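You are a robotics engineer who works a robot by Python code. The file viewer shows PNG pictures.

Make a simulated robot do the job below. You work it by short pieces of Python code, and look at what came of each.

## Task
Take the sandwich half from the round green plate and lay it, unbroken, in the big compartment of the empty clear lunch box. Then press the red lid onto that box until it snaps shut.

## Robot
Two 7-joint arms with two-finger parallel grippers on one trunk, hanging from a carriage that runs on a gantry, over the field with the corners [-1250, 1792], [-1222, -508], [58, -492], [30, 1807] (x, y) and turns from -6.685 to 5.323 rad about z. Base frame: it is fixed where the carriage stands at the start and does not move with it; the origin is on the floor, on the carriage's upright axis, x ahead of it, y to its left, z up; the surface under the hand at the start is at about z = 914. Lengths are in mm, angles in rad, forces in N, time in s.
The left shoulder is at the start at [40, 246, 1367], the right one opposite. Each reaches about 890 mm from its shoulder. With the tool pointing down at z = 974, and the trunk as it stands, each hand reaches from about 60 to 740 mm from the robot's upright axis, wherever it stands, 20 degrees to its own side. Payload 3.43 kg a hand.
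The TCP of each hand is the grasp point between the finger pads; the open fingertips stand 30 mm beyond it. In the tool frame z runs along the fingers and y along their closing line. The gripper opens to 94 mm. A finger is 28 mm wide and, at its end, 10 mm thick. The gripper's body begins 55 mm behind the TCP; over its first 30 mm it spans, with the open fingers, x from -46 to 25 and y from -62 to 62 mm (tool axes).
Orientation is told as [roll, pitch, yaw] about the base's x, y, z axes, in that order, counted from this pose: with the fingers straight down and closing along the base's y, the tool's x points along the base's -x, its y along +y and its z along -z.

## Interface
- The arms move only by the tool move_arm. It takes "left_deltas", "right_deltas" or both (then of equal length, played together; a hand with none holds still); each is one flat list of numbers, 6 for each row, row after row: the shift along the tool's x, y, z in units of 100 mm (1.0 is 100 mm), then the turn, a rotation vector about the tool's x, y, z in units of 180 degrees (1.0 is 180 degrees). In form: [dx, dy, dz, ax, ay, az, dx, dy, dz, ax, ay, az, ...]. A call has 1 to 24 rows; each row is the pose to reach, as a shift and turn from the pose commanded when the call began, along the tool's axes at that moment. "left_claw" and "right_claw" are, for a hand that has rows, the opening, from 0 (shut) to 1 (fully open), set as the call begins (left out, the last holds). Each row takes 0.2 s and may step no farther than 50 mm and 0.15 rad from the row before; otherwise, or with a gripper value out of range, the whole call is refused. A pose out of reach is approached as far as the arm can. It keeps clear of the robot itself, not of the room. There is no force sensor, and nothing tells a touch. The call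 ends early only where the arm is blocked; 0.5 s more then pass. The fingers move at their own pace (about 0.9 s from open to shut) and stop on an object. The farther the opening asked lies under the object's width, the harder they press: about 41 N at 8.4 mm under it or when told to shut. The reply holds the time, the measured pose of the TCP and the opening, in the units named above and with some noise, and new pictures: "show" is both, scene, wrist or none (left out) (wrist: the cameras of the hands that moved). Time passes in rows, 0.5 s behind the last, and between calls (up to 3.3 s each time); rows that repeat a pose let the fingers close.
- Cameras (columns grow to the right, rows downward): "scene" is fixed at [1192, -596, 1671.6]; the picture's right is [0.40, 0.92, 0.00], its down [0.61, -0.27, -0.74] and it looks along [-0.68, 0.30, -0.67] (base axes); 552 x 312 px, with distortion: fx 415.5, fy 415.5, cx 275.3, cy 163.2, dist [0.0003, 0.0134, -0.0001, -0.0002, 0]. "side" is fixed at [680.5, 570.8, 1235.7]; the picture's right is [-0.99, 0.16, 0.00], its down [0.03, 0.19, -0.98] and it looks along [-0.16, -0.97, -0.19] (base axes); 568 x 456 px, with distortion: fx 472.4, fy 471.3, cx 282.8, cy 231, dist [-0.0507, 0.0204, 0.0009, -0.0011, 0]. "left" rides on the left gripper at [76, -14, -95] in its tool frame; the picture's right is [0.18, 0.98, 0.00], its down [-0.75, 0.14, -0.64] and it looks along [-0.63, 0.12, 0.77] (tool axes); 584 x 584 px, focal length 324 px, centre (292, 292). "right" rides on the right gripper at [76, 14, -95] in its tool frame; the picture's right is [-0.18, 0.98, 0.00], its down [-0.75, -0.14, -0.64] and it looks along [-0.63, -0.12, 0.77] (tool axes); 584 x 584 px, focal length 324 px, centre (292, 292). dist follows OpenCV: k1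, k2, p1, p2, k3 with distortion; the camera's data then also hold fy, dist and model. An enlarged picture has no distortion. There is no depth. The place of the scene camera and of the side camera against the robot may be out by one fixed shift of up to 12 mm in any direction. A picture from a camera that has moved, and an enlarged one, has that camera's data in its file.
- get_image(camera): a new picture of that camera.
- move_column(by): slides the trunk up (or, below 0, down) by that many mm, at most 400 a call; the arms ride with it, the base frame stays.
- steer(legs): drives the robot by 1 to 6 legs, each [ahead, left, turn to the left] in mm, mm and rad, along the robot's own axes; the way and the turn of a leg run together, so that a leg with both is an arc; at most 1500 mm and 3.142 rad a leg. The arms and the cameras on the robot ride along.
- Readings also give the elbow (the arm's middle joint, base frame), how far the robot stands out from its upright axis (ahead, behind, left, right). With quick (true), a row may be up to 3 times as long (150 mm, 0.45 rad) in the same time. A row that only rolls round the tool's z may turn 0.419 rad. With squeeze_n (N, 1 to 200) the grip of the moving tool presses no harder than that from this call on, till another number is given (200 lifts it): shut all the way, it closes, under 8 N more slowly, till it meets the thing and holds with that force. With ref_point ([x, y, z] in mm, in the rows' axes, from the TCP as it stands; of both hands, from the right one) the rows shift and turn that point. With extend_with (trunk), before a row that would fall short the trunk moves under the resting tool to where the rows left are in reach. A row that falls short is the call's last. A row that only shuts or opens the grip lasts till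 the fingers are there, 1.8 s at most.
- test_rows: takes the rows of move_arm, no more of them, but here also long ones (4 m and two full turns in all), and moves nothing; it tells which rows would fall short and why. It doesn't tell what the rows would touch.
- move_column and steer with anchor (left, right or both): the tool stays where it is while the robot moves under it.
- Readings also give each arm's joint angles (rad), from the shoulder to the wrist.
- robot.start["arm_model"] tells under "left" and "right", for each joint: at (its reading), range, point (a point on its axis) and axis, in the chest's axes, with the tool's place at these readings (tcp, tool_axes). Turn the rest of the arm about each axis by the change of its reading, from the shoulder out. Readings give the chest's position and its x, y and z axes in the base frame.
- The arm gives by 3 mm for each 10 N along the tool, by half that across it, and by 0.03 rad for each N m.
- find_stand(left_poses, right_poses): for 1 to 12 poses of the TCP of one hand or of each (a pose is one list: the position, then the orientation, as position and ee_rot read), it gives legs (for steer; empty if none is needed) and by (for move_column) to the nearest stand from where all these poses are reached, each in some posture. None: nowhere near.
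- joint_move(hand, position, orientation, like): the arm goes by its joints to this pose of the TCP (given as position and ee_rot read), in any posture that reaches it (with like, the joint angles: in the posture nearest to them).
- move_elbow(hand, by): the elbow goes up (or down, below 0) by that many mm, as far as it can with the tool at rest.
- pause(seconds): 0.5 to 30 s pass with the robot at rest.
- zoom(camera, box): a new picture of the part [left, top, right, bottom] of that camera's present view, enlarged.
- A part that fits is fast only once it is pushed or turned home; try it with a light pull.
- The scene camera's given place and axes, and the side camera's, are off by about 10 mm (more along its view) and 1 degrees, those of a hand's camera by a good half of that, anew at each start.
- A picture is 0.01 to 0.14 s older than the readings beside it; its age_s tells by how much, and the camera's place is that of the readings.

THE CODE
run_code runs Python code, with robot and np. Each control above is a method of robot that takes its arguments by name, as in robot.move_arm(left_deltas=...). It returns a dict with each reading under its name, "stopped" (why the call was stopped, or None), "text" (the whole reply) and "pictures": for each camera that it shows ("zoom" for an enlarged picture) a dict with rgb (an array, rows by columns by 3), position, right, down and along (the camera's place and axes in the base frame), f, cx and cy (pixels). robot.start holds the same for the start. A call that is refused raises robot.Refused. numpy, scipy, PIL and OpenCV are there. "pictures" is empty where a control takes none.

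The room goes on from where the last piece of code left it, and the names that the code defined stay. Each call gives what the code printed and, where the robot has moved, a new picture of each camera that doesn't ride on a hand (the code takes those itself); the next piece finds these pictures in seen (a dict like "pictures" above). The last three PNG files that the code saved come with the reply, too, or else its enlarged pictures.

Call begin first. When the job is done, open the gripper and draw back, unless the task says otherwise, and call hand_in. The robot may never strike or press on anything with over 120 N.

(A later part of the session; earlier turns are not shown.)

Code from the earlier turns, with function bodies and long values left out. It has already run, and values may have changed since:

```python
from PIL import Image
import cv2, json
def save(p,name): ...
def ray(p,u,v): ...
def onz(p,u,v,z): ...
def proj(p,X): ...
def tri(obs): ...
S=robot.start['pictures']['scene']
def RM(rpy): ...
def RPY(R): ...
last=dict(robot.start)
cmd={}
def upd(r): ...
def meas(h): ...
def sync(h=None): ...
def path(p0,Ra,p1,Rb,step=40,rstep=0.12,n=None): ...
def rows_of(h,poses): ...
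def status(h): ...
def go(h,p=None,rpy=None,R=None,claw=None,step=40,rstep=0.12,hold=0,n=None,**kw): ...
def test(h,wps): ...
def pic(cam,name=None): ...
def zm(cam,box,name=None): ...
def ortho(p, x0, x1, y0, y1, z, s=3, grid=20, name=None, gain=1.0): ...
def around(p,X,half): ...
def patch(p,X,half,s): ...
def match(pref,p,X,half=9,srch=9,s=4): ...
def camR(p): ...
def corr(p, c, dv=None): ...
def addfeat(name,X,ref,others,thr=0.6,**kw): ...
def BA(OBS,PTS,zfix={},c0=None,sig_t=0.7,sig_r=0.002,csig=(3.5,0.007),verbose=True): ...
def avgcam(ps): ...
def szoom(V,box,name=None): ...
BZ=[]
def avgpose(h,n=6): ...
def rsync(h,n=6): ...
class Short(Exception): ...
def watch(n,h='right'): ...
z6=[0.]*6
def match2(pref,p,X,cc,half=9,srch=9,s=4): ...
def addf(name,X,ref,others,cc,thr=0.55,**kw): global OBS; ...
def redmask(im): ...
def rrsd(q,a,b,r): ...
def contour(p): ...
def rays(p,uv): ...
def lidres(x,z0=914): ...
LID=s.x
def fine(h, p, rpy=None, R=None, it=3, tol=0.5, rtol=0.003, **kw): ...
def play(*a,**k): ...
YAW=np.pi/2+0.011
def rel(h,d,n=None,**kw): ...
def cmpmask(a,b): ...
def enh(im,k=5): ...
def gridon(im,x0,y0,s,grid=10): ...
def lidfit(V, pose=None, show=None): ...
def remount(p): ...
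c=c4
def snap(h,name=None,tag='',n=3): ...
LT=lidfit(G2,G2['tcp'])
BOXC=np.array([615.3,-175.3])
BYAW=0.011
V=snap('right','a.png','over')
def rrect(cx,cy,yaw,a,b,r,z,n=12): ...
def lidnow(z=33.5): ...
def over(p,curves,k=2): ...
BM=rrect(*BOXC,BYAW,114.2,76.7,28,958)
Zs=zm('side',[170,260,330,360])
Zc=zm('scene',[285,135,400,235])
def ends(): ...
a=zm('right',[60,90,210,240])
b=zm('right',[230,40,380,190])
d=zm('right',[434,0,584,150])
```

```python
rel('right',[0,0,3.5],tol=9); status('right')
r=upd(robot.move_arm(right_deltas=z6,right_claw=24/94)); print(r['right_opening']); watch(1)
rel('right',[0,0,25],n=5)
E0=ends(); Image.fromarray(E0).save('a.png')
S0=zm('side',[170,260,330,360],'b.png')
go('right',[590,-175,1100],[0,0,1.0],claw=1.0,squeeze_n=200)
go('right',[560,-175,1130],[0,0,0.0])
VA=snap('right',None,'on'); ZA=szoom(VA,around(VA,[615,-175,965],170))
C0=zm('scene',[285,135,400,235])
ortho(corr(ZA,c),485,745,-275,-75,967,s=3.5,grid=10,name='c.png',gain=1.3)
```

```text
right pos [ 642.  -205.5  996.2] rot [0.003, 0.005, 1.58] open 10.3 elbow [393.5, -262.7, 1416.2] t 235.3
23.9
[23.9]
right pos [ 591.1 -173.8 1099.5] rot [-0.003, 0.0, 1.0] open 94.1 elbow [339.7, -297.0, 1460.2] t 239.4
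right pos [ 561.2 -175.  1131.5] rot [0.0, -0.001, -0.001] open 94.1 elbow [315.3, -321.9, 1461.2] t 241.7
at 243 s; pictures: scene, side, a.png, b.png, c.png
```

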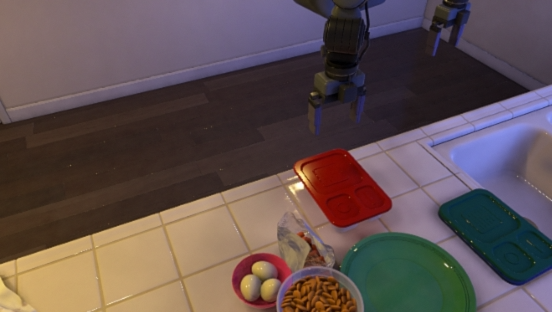

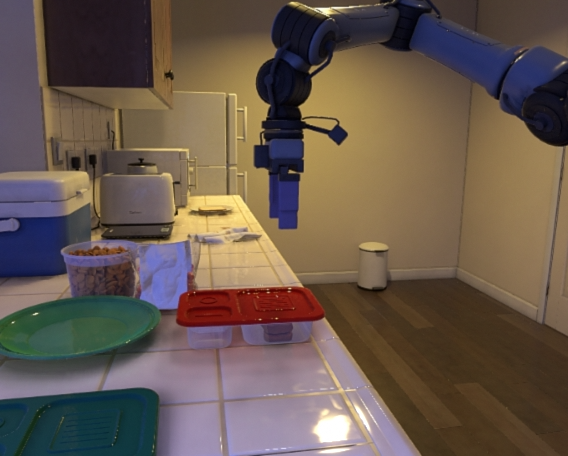

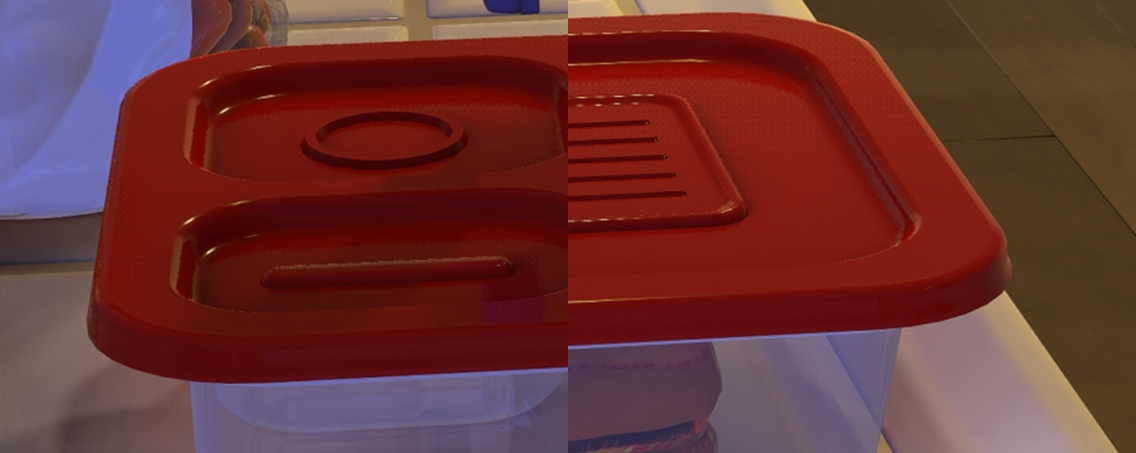

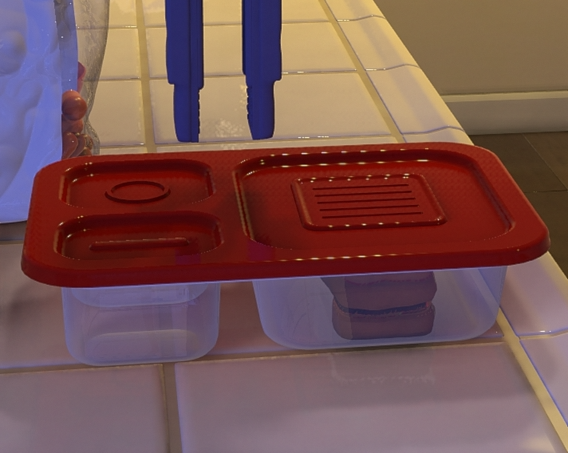

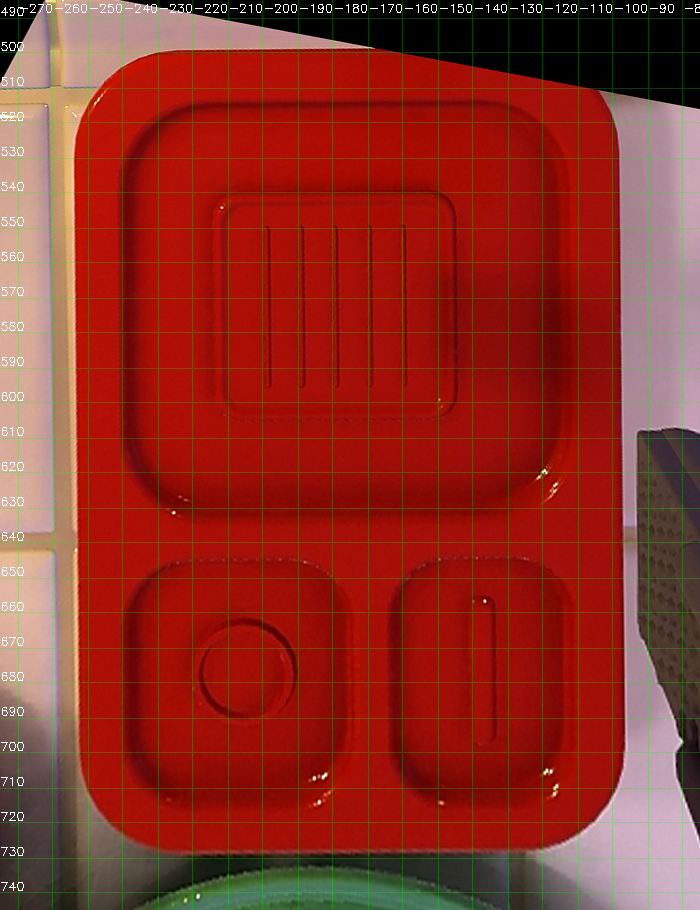

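```python
go('right',[617,-175.5,1060],[0,0,YAW],claw=0.0,hold=2)
go('right',[617,-175.5,1005],step=12)
go('right',[617,-175.5,997],step=4)
def lidedge():
    a=zm('side',[170,260,330,360]); m=redmask(a['rgb'])
    out=[]
    for u in (80,150,400,480):
        col=m[:,u-4:u+5].mean(1); idx=np.where(col[120:]>0.5)[0]+120; out.append((int(idx.min()),int(idx.max())))
    return out,a
print(lidedge()[0])
def press(zmin,step=2.0,fmax=45):
    while cmd['right'][0][2]-step>=zmin:
        r=rel('right',[0,0,-step],tol=35); pm,Rm=meas('right'); e=pm[2]-cmd['right'][0][2]
        print(round(cmd['right'][0][2],1),pm,'F~',round(e/0.3),np.round(RPY(Rm),3).tolist(),lidedge()[0])
        if e/0.3>fmax: break
press(975,2.0,40)
Image.fromarray(np.vstack([E0,ends()])).save('a.png')
zm('side',[170,260,330,360],'b.png')
```

```text
right pos [ 617.9 -174.9 1061. ] rot [0.003, 0.001, 1.583] open 0.3 elbow [369.5, -270.5, 1456.8] t 245.8
right pos [ 617.5 -176.  1005. ] rot [0.005, 0.002, 1.58] open 0.3 elbow [387.0, -265.8, 1428.7] t 247.2
right pos [ 618.2 -176.2  997.3] rot [0.005, 0.002, 1.58] open 0.3 elbow [388.0, -265.3, 1427.4] t 248.0
[(157, 286), (154, 282), (151, 269), (149, 265)]
995.0 [ 619.4 -175.8  995.2] F~ 1 [0.005, 0.002, 1.58] [(157, 286), (154, 282), (146, 269), (149, 265)]
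993.0 [ 618.4 -175.3  993. ] F~ 0 [0.005, 0.002, 1.58] [(157, 286), (154, 282), (150, 269), (149, 265)]
991.0 [ 618.4 -175.2  993. ] F~ 7 [0.005, 0.002, 1.582] [(157, 286), (154, 282), (150, 269), (149, 265)]
989.0 [ 618.4 -175.2  993. ] F~ 13 [0.007, 0.002, 1.582] [(157, 286), (154, 282), (150, 269), (149, 265)]
987.0 [ 618.4 -175.2  992.9] F~ 20 [0.005, 0.002, 1.582] [(157, 286), (154, 282), (151, 269), (149, 265)]
985.0 [ 618.5 -175.2  992.8] F~ 26 [0.007, 0.002, 1.582] [(157, 286), (154, 282), (151, 269), (149, 265)]
983.0 [ 618.6 -175.2  992.8] F~ 33 [0.007, 0.002, 1.582] [(157, 286), (154, 282), (144, 269), (149, 265)]
981.0 [ 618.8 -175.2  992.7] F~ 39 [0.009, 0.002, 1.581] [(157, 286), (154, 282), (150, 269), (149, 265)]
979.0 [ 618.9 -175.2  992.7] F~ 46 [0.011, 0.002, 1.581] [(157, 286), (154, 282), (151, 269), (149, 265)]
at 252 s; pictures: scene, side, a.png, b.png
```

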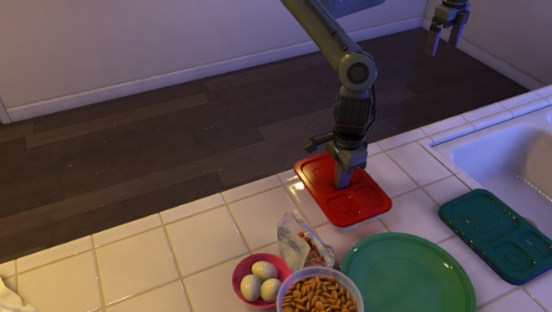

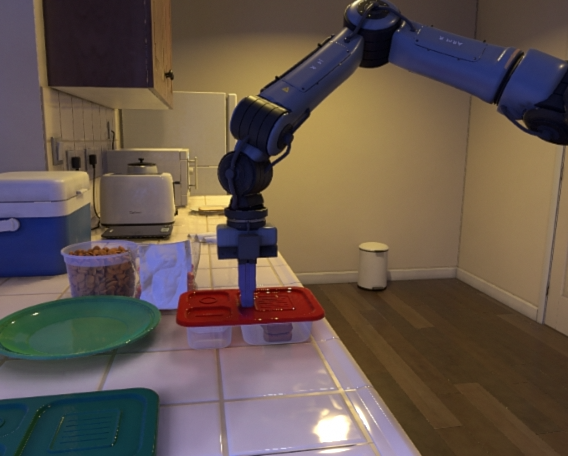

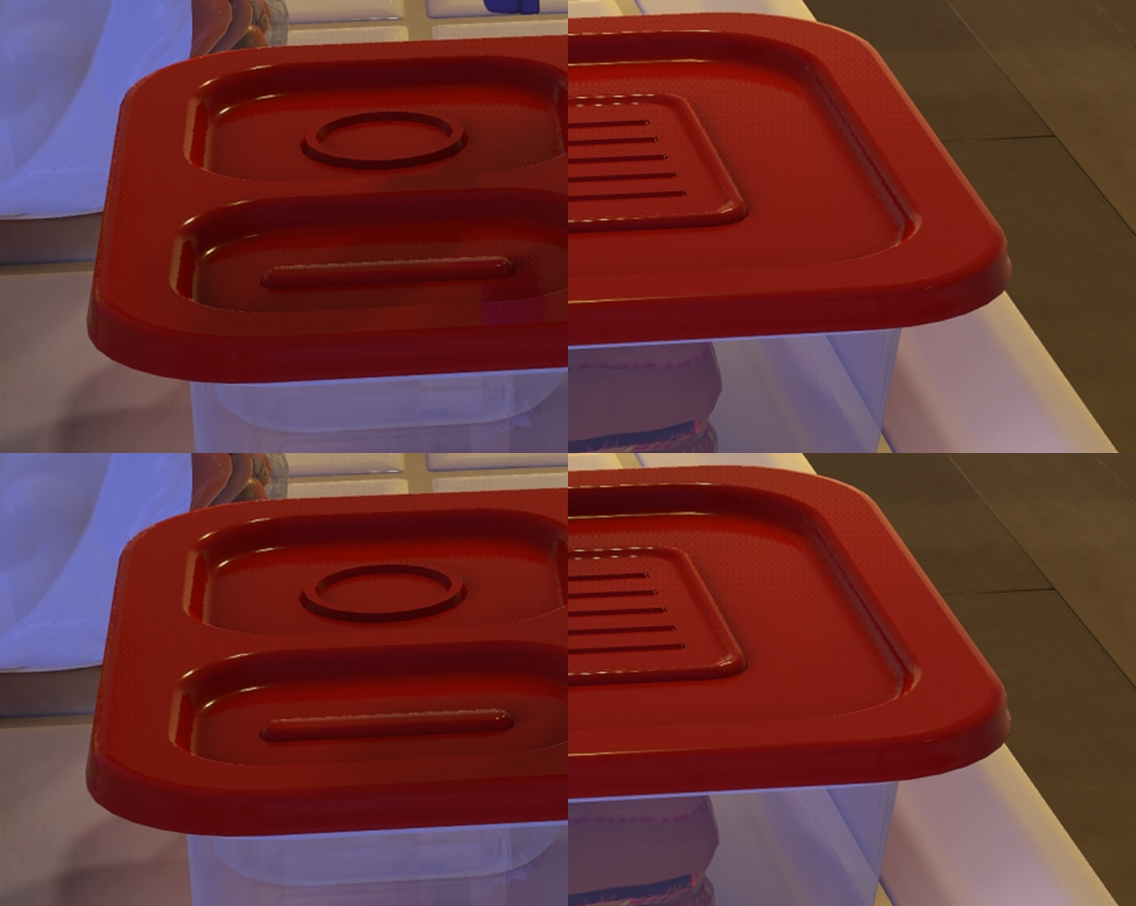

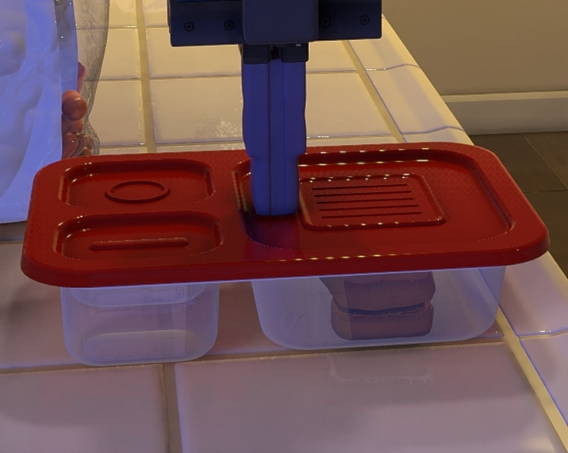

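```python
go('right',[617,-175.5,1012],step=6,tol=35)
go('right',[640.3,-204.2,1010],claw=27/94,step=10,hold=3)
go('right',[640.3,-204.2,1003],step=4)
V=snap('right',None,'on'); Z=szoom(V,[180,120,400,340],'a.png')
ortho(corr(Z,c),595,685,-250,-160,969,s=7,grid=10,gain=1.5,name='c.png')
zm('side',[170,260,330,360],'b.png')
```

```text
right pos [ 618.  -175.2 1013.7] rot [0.003, 0.003, 1.58] open 0.3 elbow [384.7, -266.7, 1434.2] t 253.2
right pos [ 640.9 -204.2 1012.2] rot [0.003, 0.003, 1.58] open 27.1 elbow [389.8, -266.0, 1428.5] t 254.7
right pos [ 640.9 -204.8 1004.2] rot [0.003, 0.005, 1.58] open 27.1 elbow [390.4, -264.2, 1421.8] t 255.7
at 256 s; pictures: scene, side, a.png, c.png, b.png
```

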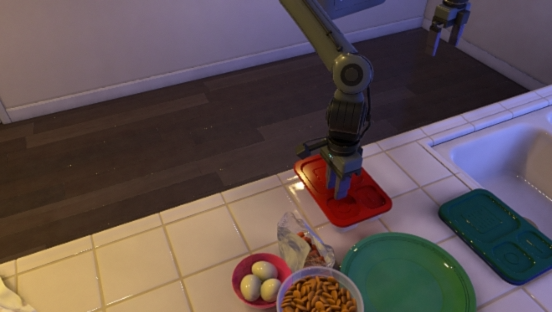

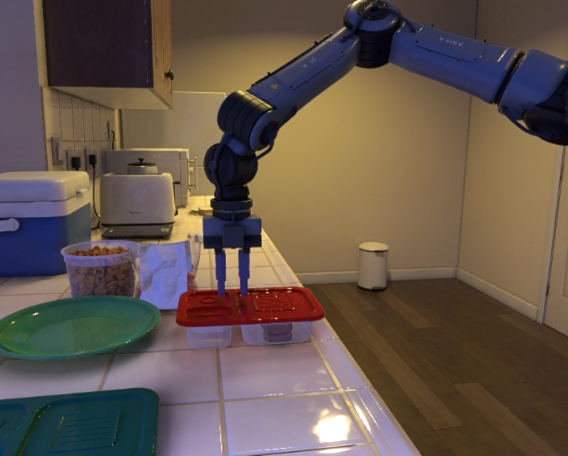

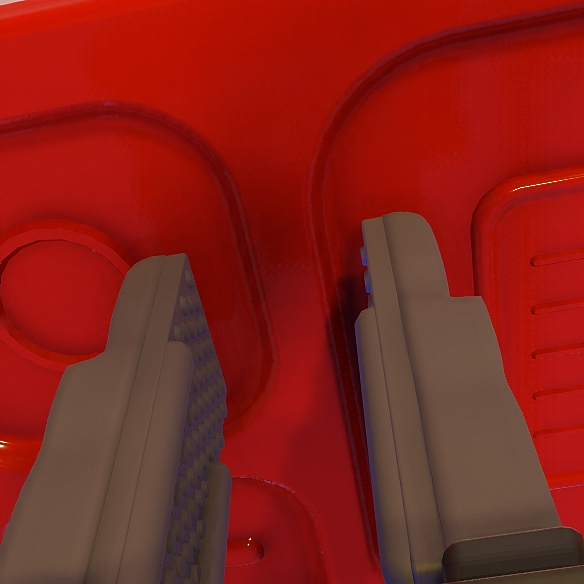

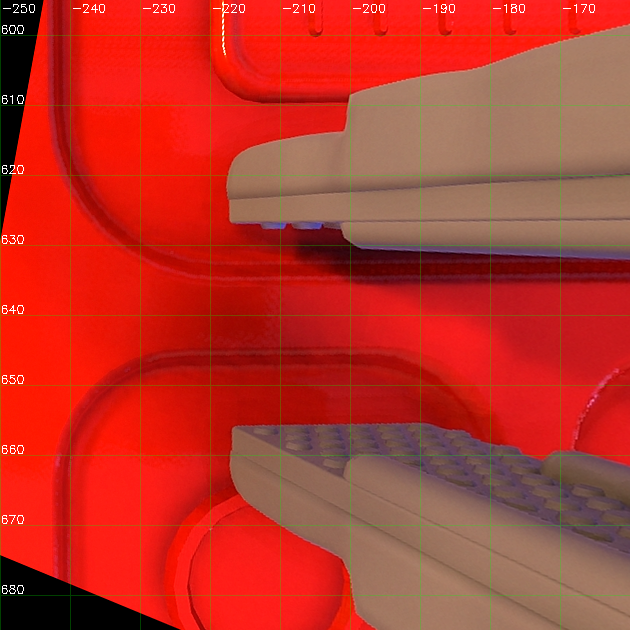

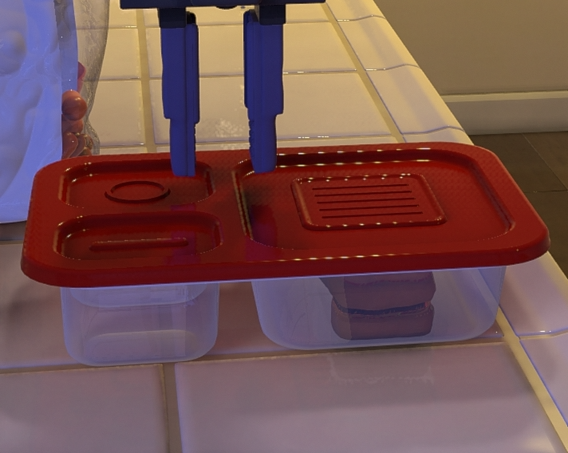

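```python
go('right',[639.6,-205.2,991.8],step=3)
r=upd(robot.move_arm(right_deltas=z6,right_claw=0,squeeze_n=25)); print(r['right_opening'],r['right_position']); watch(1)
A=zm('side',[170,260,330,360])
rel('right',[0,0,6.5],n=5); status('right'); watch(1)
Bq=zm('side',[170,260,330,360])
Image.fromarray(np.hstack([A['rgb'],Bq['rgb']])).save('a.png')
Image.fromarray(np.vstack([E0,ends()])).save('b.png')
```

```text
right pos [ 640.3 -206.1  993.5] rot [0.003, 0.003, 1.58] open 27.0 elbow [395.7, -263.8, 1417.6] t 257.5
10.1 [640.3, -206.0, 993.6]
[10.1]
right pos [ 640.6 -205.5  998.5] rot [-0.004, 0.0, 1.581] open 10.1 elbow [391.7, -267.2, 1418.4] t 260.5
[10.1]
at 261 s; pictures: scene, side, a.png, b.png
```

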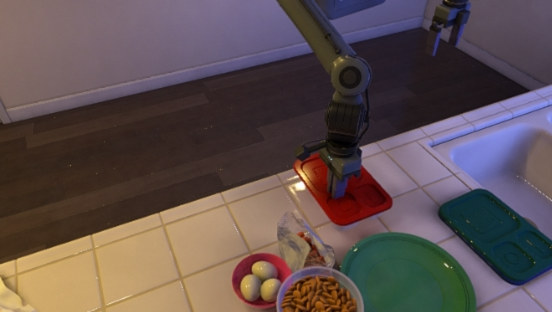

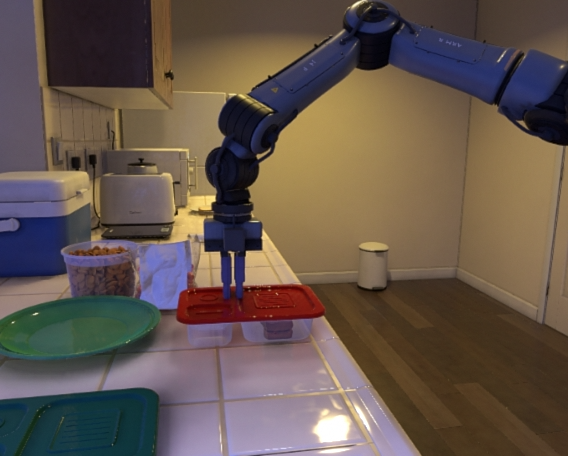

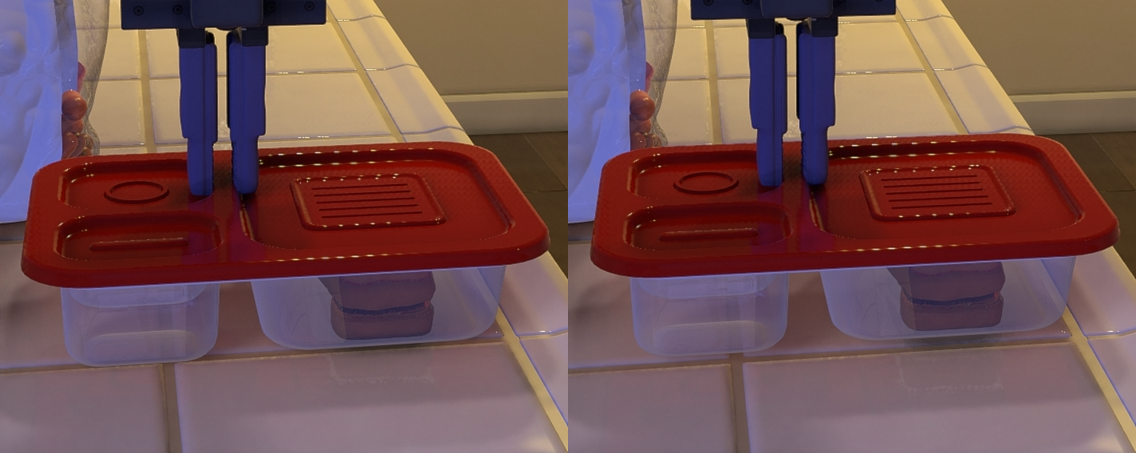

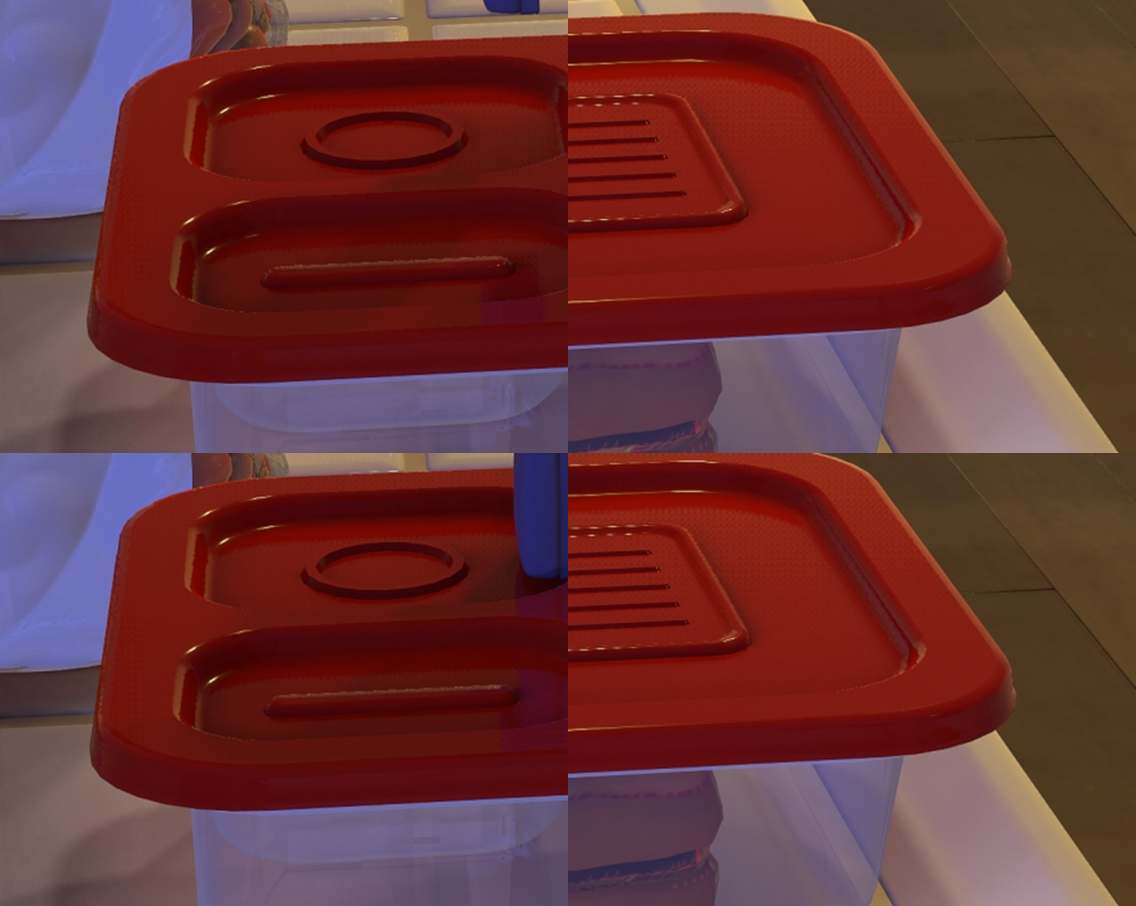

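```python
rel('right',[0,0,-5.8],n=5); status('right')
r=upd(robot.move_arm(right_deltas=z6,right_claw=24/94)); print(r['right_opening']); watch(1)
rel('right',[0,0,22],n=4)
r=upd(robot.move_arm(right_deltas=z6,right_claw=0,squeeze_n=200))
print(lidedge()[0])
for xy in ((692,-207),(692,-143),(548,-146),(548,-206)):
    go('right',[xy[0],xy[1],1012],step=20,verbose=False)
    go('right',[xy[0],xy[1],998],step=5,verbose=False)
    print(xy)
    for z in (992,987,982,978):
        go('right',[xy[0],xy[1],z],step=2.5,verbose=False,tol=30); pm,Rm=meas('right'); print('  ',z,pm,'F~',round((pm[2]-z)/0.3),np.round(RPY(Rm),3).tolist())
    print('  ',lidedge()[0])
    go('right',[xy[0],xy[1],1012],step=7,verbose=False)
Image.fromarray(np.vstack([E0,ends()])).save('a.png')
```

```text
right pos [ 640.4 -205.3  995. ] rot [-0.002, 0.0, 1.581] open 10.1 elbow [393.7, -266.5, 1416.8] t 262.1
24.1
[24.1]
[(158, 286), (154, 283), (145, 269), (148, 265)]
(692, -207)
   992 [ 693.3 -206.4  993.9] F~ 6 [-0.004, -0.002, 1.581]
   987 [ 693.7 -206.5  993.6] F~ 22 [0.0, -0.002, 1.579]
   982 [ 693.1 -206.1  993. ] F~ 37 [0.0, -0.004, 1.581]
   978 [ 695.1 -207.4  993.5] F~ 52 [-0.0, -0.002, 1.581]
   [(158, 286), (155, 282), (144, 267), (148, 263)]
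(692, -143)
   992 [ 693.1 -142.8  994.4] F~ 8 [-0.002, 0.002, 1.582]
   987 [ 693.4 -142.8  994.2] F~ 24 [0.0, 0.0, 1.58]
   982 [ 694.8 -143.6  994.1] F~ 40 [-0.002, 0.0, 1.58]
   978 [ 695.2 -143.6  994. ] F~ 53 [-0.001, 0.001, 1.576]
   [(188, 287), (154, 283), (143, 269), (148, 264)]
(548, -146)
   992 [ 549.9 -145.4  994.2] F~ 7 [-0.001, 0.002, 1.58]
   987 [ 549.9 -145.4  993.8] F~ 23 [-0.003, 0.001, 1.58]
   982 [ 549.6 -146.   993.1] F~ 37 [-0.0, 0.001, 1.58]
   978 [ 549.8 -145.9  993. ] F~ 50 [-0.0, 0.002, 1.58]
   [(157, 286), (154, 283), (164, 270), (150, 266)]
(548, -206)
   992 [ 549.2 -204.4  993.8] F~ 6 [-0.001, 0.001, 1.58]
   987 [ 549.3 -204.6  993.5] F~ 22 [-0.001, -0.001, 1.581]
   982 [ 549.5 -204.6  993.3] F~ 38 [-0.001, -0.002, 1.584]
   978 [ 549.2 -206.9  993.5] F~ 52 [-0.0, -0.002, 1.584]
   [(157, 286), (155, 282), (190, 269), (153, 265)]
at 292 s; pictures: scene, side, a.png
```

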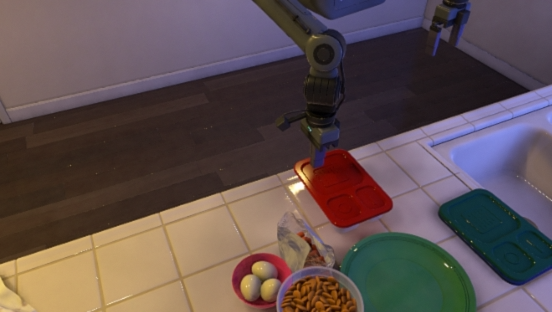

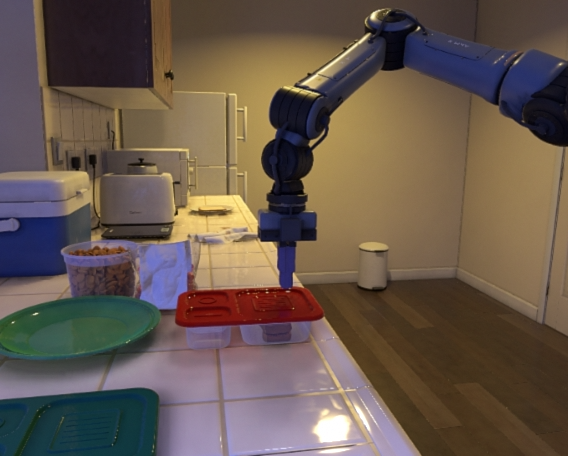

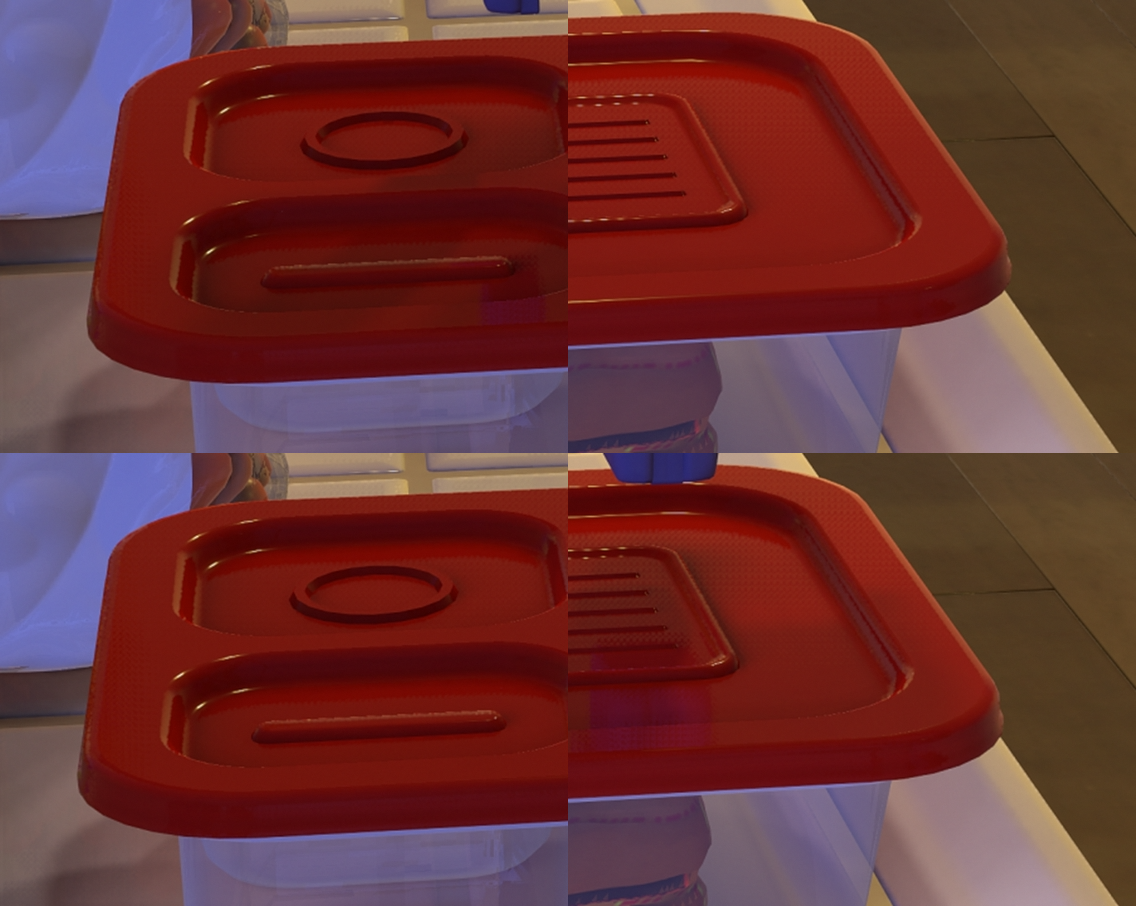

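```python
go('right',[548,-190,1110],step=25,claw=1.0)
go('right',[540,-175,1110],[0,0,0.0])
hd=last['robot x, y, heading']; d=np.array([-260,-40.]); ca,sa=np.cos(hd[2]),np.sin(hd[2])
r=upd(robot.steer(legs=[[float(ca*d[0]+sa*d[1]),float(-sa*d[0]+ca*d[1]),0]])); print(r['text']); sync()
test('right',[([340,-175,1080],[0,-1.13,0]),([380,-175,975],[0,-1.13,0])])
print(RM([0,-1.13,0]))
```

```text
right pos [ 549.3 -190.8 1112.3] rot [-0.003, -0.003, 1.58] open 93.9 elbow [300.0, -324.5, 1471.3] t 293.2
right pos [ 541.1 -175.5 1110.4] rot [0.001, -0.001, 0.0] open 93.9 elbow [310.2, -335.7, 1444.7] t 296.5
time_s: 298.6
left_position: [99.3, 271.0, 1119.5]
left_ee_rot: [0.001, 0.001, 0.199]
left_opening: 94.0
left_joint angles: [2.541, 0.302, -2.299, 2.321, -0.712, 0.461, -2.836]
left_elbow: [-39.7, 471.0, 1557.7]
right_position: [284.6, -214.3, 1110.6]
right_ee_rot: [0.001, -0.001, 0.002]
right_opening: 93.9
right_joint angles: [-0.559, 2.142, 0.48, 1.955, -1.239, 0.382, 2.505]
right_elbow: [52.8, -373.6, 1446.4]
trunk travel left (down, up): [-530.0, 251.0]
robot x, y, heading: [-217.9, 106.9, 0.202]
stands out: [482.0, 94.0, 404.0, 608.0]
chest position: [-214.3, 105.7, 1298.0]
chest axes: [[0.9805, 0.1967, -0.0001], [-0.1967, 0.9805, 0.0], [0.0001, 0.0, 1.0]]
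every row is in reach
[[-0.4  0.   0.9]
 [ 0.   1.   0. ]
 [-0.9  0.  -0.4]]
at 299 s; pictures: scene, side
```

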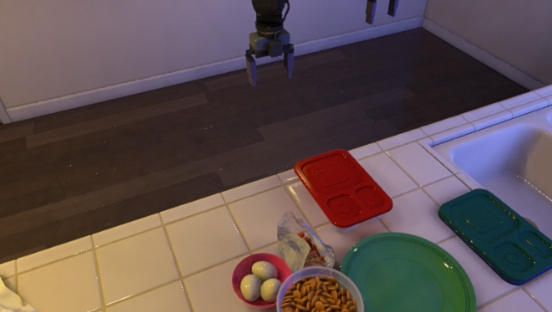

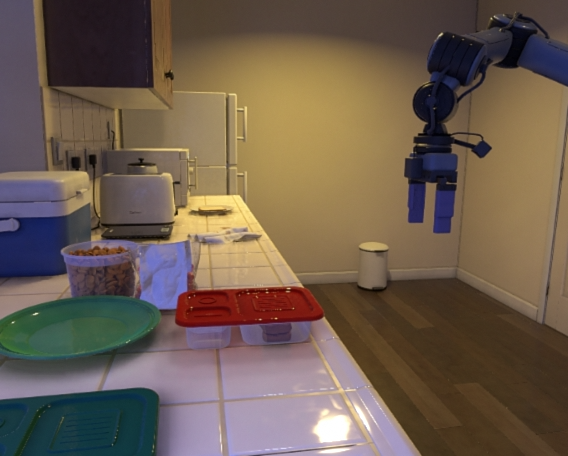

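```python
go('right',[340,-175,1080],[0,-1.13,0],step=25,rstep=0.1)
go('right',[370,-175,975],step=20)
V=snap('right','a.png','low')
u,v=proj(V,[505,-175,945])[0]
zm('right',[u-140,v-140,u+140,v+140],'b.png')
u,v=proj(V,[520,-235,955])[0]; a=zm('right',[u-49,v-49,u+49,v+49])
u,v=proj(V,[520,-115,955])[0]; b=zm('right',[u-49,v-49,u+49,v+49])
Image.fromarray(np.hstack([a['rgb'],b['rgb']])).save('c.png')
```

```text
right pos [ 340.2 -174.6 1080.9] rot [-0.001, -1.128, 0.001] open 93.9 elbow [-17.3, -449.8, 1297.4] t 301.5
right pos [ 370.3 -175.7  976.4] rot [0.005, -1.129, -0.004] open 93.9 elbow [124.1, -353.5, 1350.8] t 303.2
at 304 s; pictures: scene, side, a.png, b.png, c.png
```

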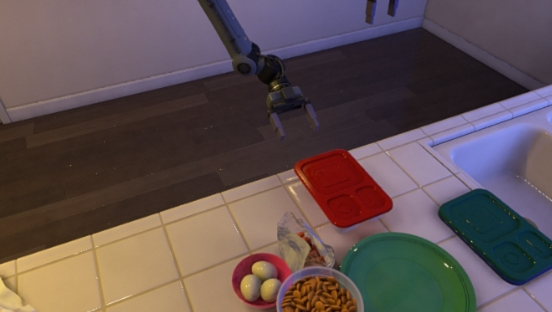

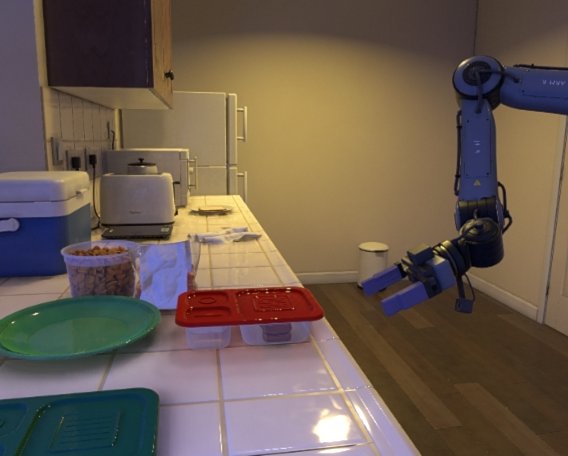

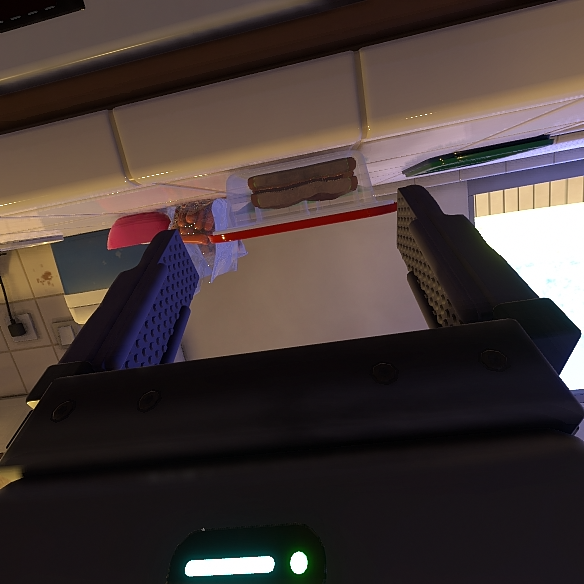

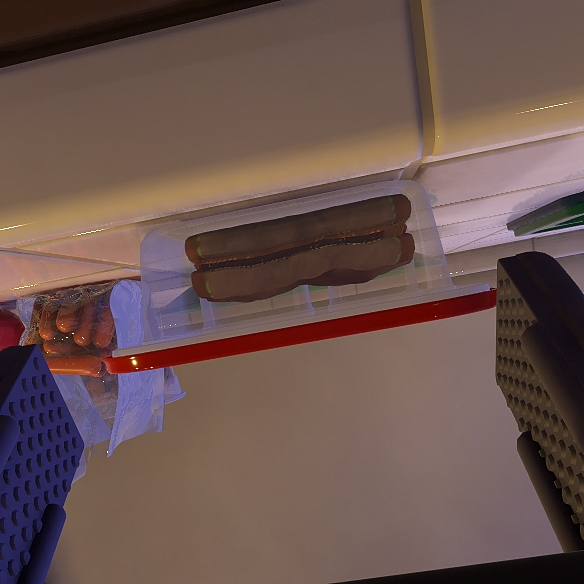

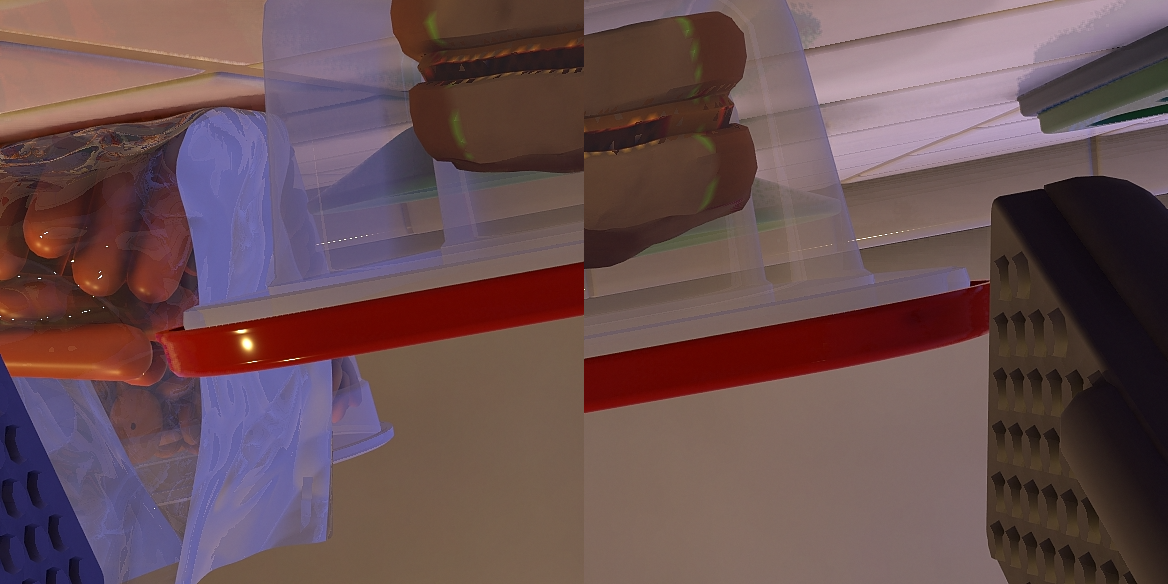

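```python
def front(p,x,y0,y1,z0,z1,s=10,gain=1.6):
    ys=np.arange(y0,y1,1/s); zs=np.arange(z1,z0,-1/s); Y,Zz=np.meshgrid(ys,zs)
    uv=proj(corr(p,c),np.stack([np.full(Y.size,x),Y.ravel(),Zz.ravel()],1)).astype(np.float32)
    im=cv2.remap(np.ascontiguousarray(p['rgb']),uv[:,0].reshape(Y.shape),uv[:,1].reshape(Y.shape),cv2.INTER_CUBIC)
    im=np.clip(im*gain,0,255).astype(np.uint8)
    for z in range(int(z0)+1,int(z1)):
        r=int(round((z1-z)*s)); cv2.line(im,(0,r),(20 if z%5 else 60,r),(0,255,0),1)
        if z%5==0: cv2.putText(im,str(z),(62,r+4),0,0.45,(255,255,255),1)
    return im
u,v=proj(V,[502,-175,945])[0]; Zl=szoom(V,[u-49,v-49,u+49,v+49])
Image.fromarray(front(Zl,501,-210,-140,905,975,s=12)).save('a.png')
LOW0=Zl
print(V['position'])
Image.fromarray(gridon(enh(ortho(corr(BZ[3],c),560,620,-125,-90,961,s=14,grid=0),4),560,-125,14,5)).save('b.png')
```

```text
[ 252.  -161.4  947.9]
at 304 s; pictures: a.png, b.png
```

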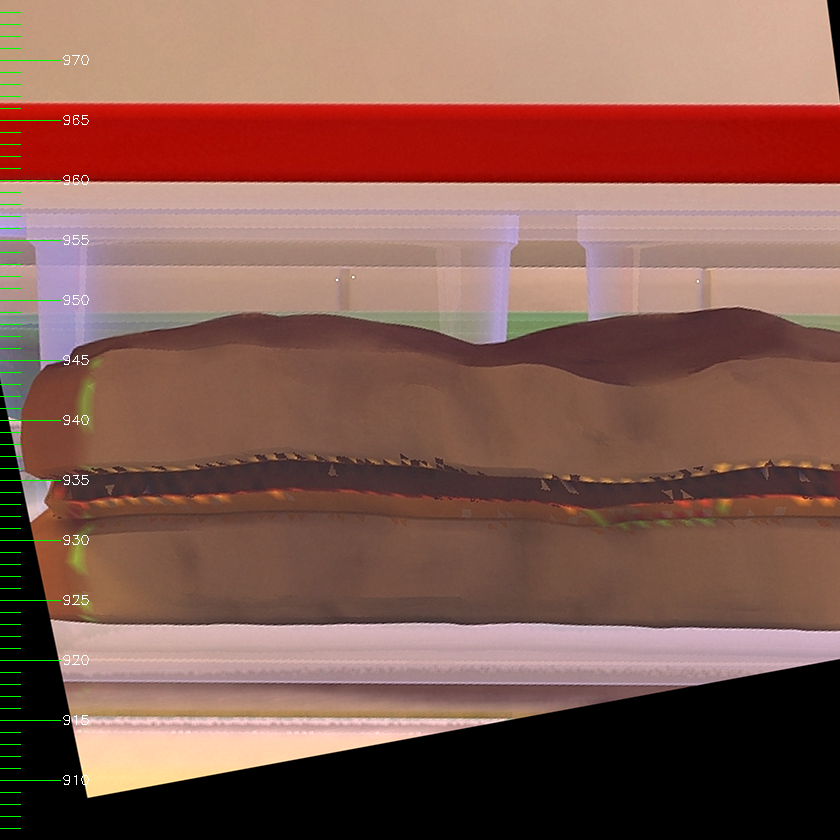

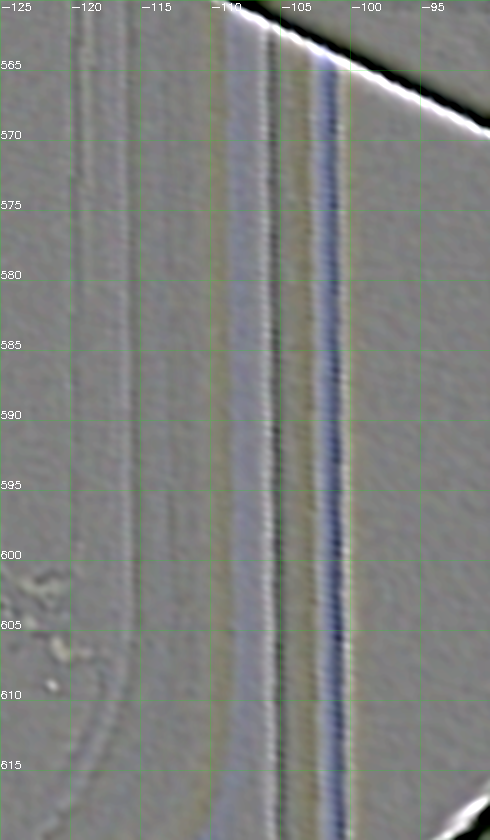

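```python
go('right',[340,-175,1090],step=25)
go('right',[290,-214,1110],[0,0,0],step=25,rstep=0.1)
hd=last['robot x, y, heading']; d=np.array([255,40.]); ca,sa=np.cos(hd[2]),np.sin(hd[2])
r=upd(robot.steer(legs=[[float(ca*d[0]+sa*d[1]),float(-sa*d[0]+ca*d[1]),0]])); sync(); status('right')
go('right',[619,-175.5,1060],[0,0,YAW],claw=0.0,hold=2)
go('right',[619,-175.5,1008],step=12)
V=snap('right',None,'on'); Z=szoom(V,[180,120,400,340],'a.png')
zm('side',[170,260,330,360],'b.png')
```

```text
right pos [ 340.6 -175.9 1088.6] rot [0.004, -1.128, -0.003] open 93.9 elbow [29.9, -409.1, 1409.7] t 305.4
right pos [ 290.3 -212.2 1109.2] rot [-0.002, -0.002, -0.003] open 93.9 elbow [51.8, -341.5, 1497.3] t 308.3
right pos [ 550.4 -171.5 1111.4] rot [-0.002, -0.003, -0.003] open 93.9 elbow [312.0, -299.7, 1493.9] t 310.4
right pos [ 621.3 -176.1 1059.7] rot [0.003, 0.002, 1.586] open 0.1 elbow [372.6, -270.2, 1457.9] t 313.8
right pos [ 621.6 -175.7 1006.8] rot [0.003, 0.002, 1.584] open 0.1 elbow [391.6, -268.4, 1429.4] t 315.2
at 316 s; pictures: scene, side, a.png, b.png
```

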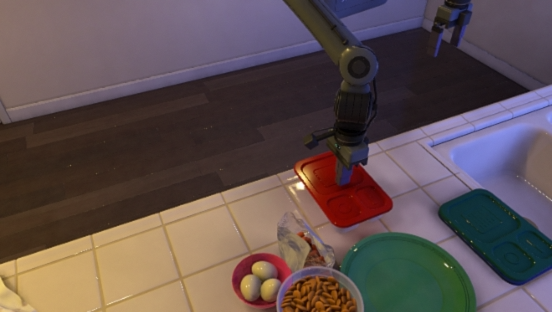

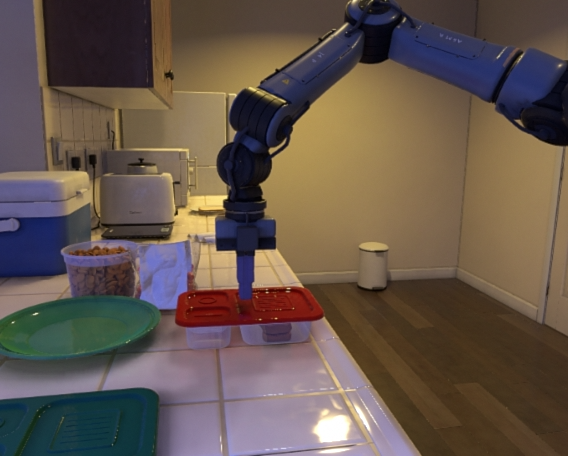

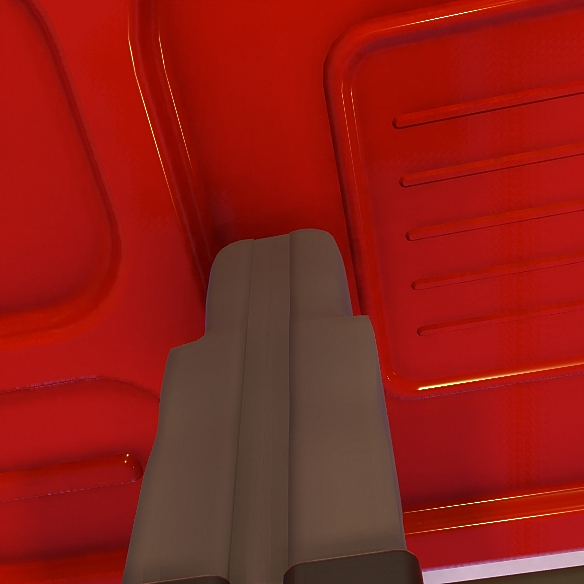

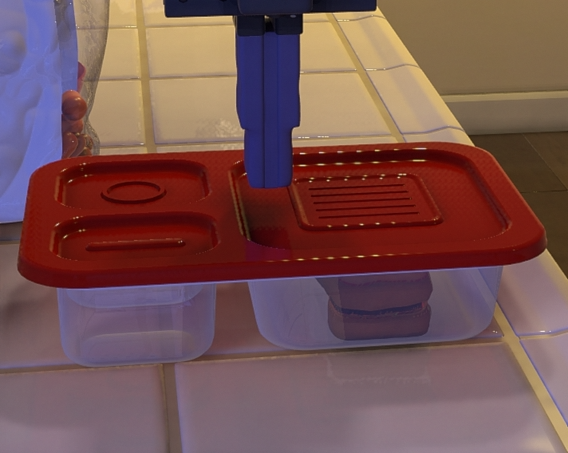

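```python
cmd['right']=(meas('right')[0],cmd['right'][1])
go('right',[620,-175.5,996],step=4)
E1=ends()
for z in (992,987,982,979,976,974,972):
    go('right',[620,-175.5,z],step=2.5,verbose=False,tol=30); pm,Rm=meas('right'); print(z,pm,'F~',round((pm[2]-z)/0.3),np.round(RPY(Rm),3).tolist(),lidedge()[0])
go('right',[620,-175.5,1015],step=6)
E2=ends(); Image.fromarray(np.vstack([E1,E2])).save('a.png')
```

```text
right pos [ 618.9 -176.1  996.3] rot [0.003, 0.002, 1.584] open 0.1 elbow [397.5, -266.3, 1422.9] t 316.9
992 [ 618.1 -174.7  993.8] F~ 6 [0.003, 0.002, 1.584] [(157, 287), (154, 283), (150, 269), (150, 265)]
987 [ 619.8 -175.7  993.6] F~ 22 [0.004, 0.001, 1.584] [(157, 287), (154, 283), (150, 269), (151, 265)]
982 [ 619.9 -175.7  993.4] F~ 38 [0.004, 0.002, 1.584] [(157, 287), (154, 283), (151, 269), (151, 265)]
979 [ 620.1 -175.7  993.3] F~ 48 [0.007, 0.002, 1.583] [(157, 287), (155, 283), (151, 269), (151, 265)]
976 [ 620.3 -175.7  993.2] F~ 57 [0.011, 0.0, 1.583] [(157, 287), (155, 283), (145, 269), (152, 265)]
974 [ 619.5 -175.4  992.3] F~ 61 [0.009, 0.001, 1.583] [(157, 287), (155, 283), (150, 269), (152, 265)]
972 [ 619.6 -175.4  992.3] F~ 68 [0.011, 0.001, 1.583] [(157, 287), (155, 283), (150, 270), (152, 265)]
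right pos [ 620.  -175.8 1015.3] rot [0.004, 0.003, 1.583] open 0.1 elbow [384.4, -271.1, 1436.0] t 322.7
at 323 s; pictures: scene, side, a.png
```

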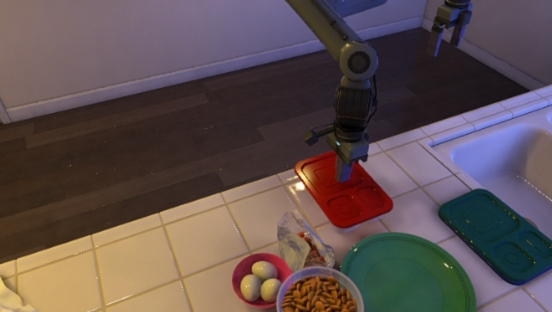

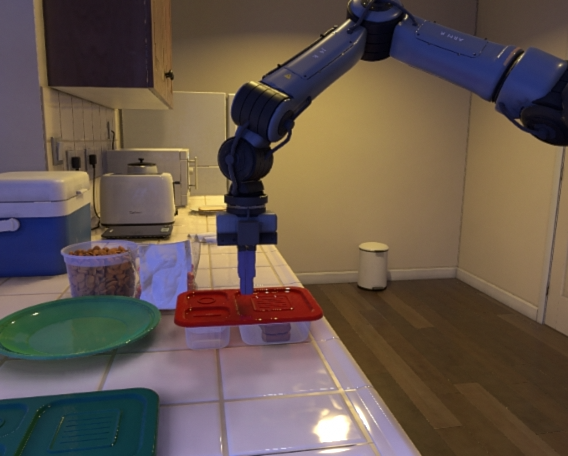

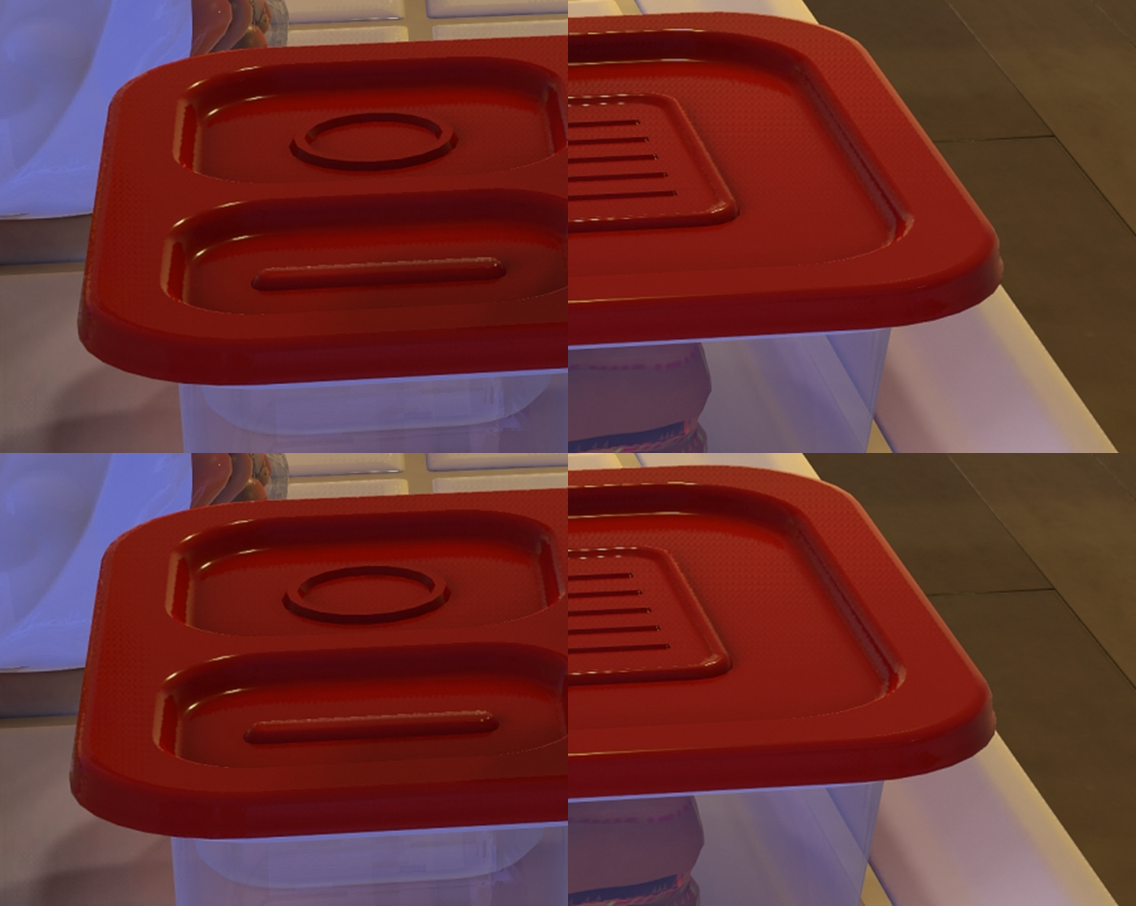

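```python
go('right',[610,-178,1110],step=25,claw=1.0)
go('right',[540,-200,1150],[0,0,0.8])
go('right',[420,-330,1170],[0,0,0.3])
upd(robot.pause(seconds=2)); status('right'); status('left')
a=pic('scene'); b=pic('side')
Image.fromarray(np.hstack([S['rgb'],a['rgb']])).save('a.png')
zm('side',[0,220,340,390],'b.png')
zm('side',[225,280,330,360],'c.png')
```

```text
right pos [ 610.  -179.2 1110.3] rot [0.002, -0.004, 1.583] open 94.1 elbow [348.7, -278.5, 1482.9] t 324.0
right pos [ 539.4 -200.5 1150.3] rot [-0.003, -0.002, 0.8] open 94.1 elbow [282.4, -334.5, 1483.2] t 325.9
right pos [ 419.3 -331.1 1169. ] rot [0.003, 0.001, 0.304] open 94.1 elbow [127.6, -368.1, 1490.3] t 327.3
right pos [ 419.4 -331.1 1169. ] rot [0.001, 0.002, 0.306] open 94.1 elbow [131.3, -366.8, 1487.9] t 329.3
left pos [ 359.5  311.8 1120.5] rot [0.001, 0.001, 0.199] open 94.0 elbow [224.0, 515.5, 1557.1] t 329.3
at 329 s; pictures: scene, side, a.png, b.png, c.png
```

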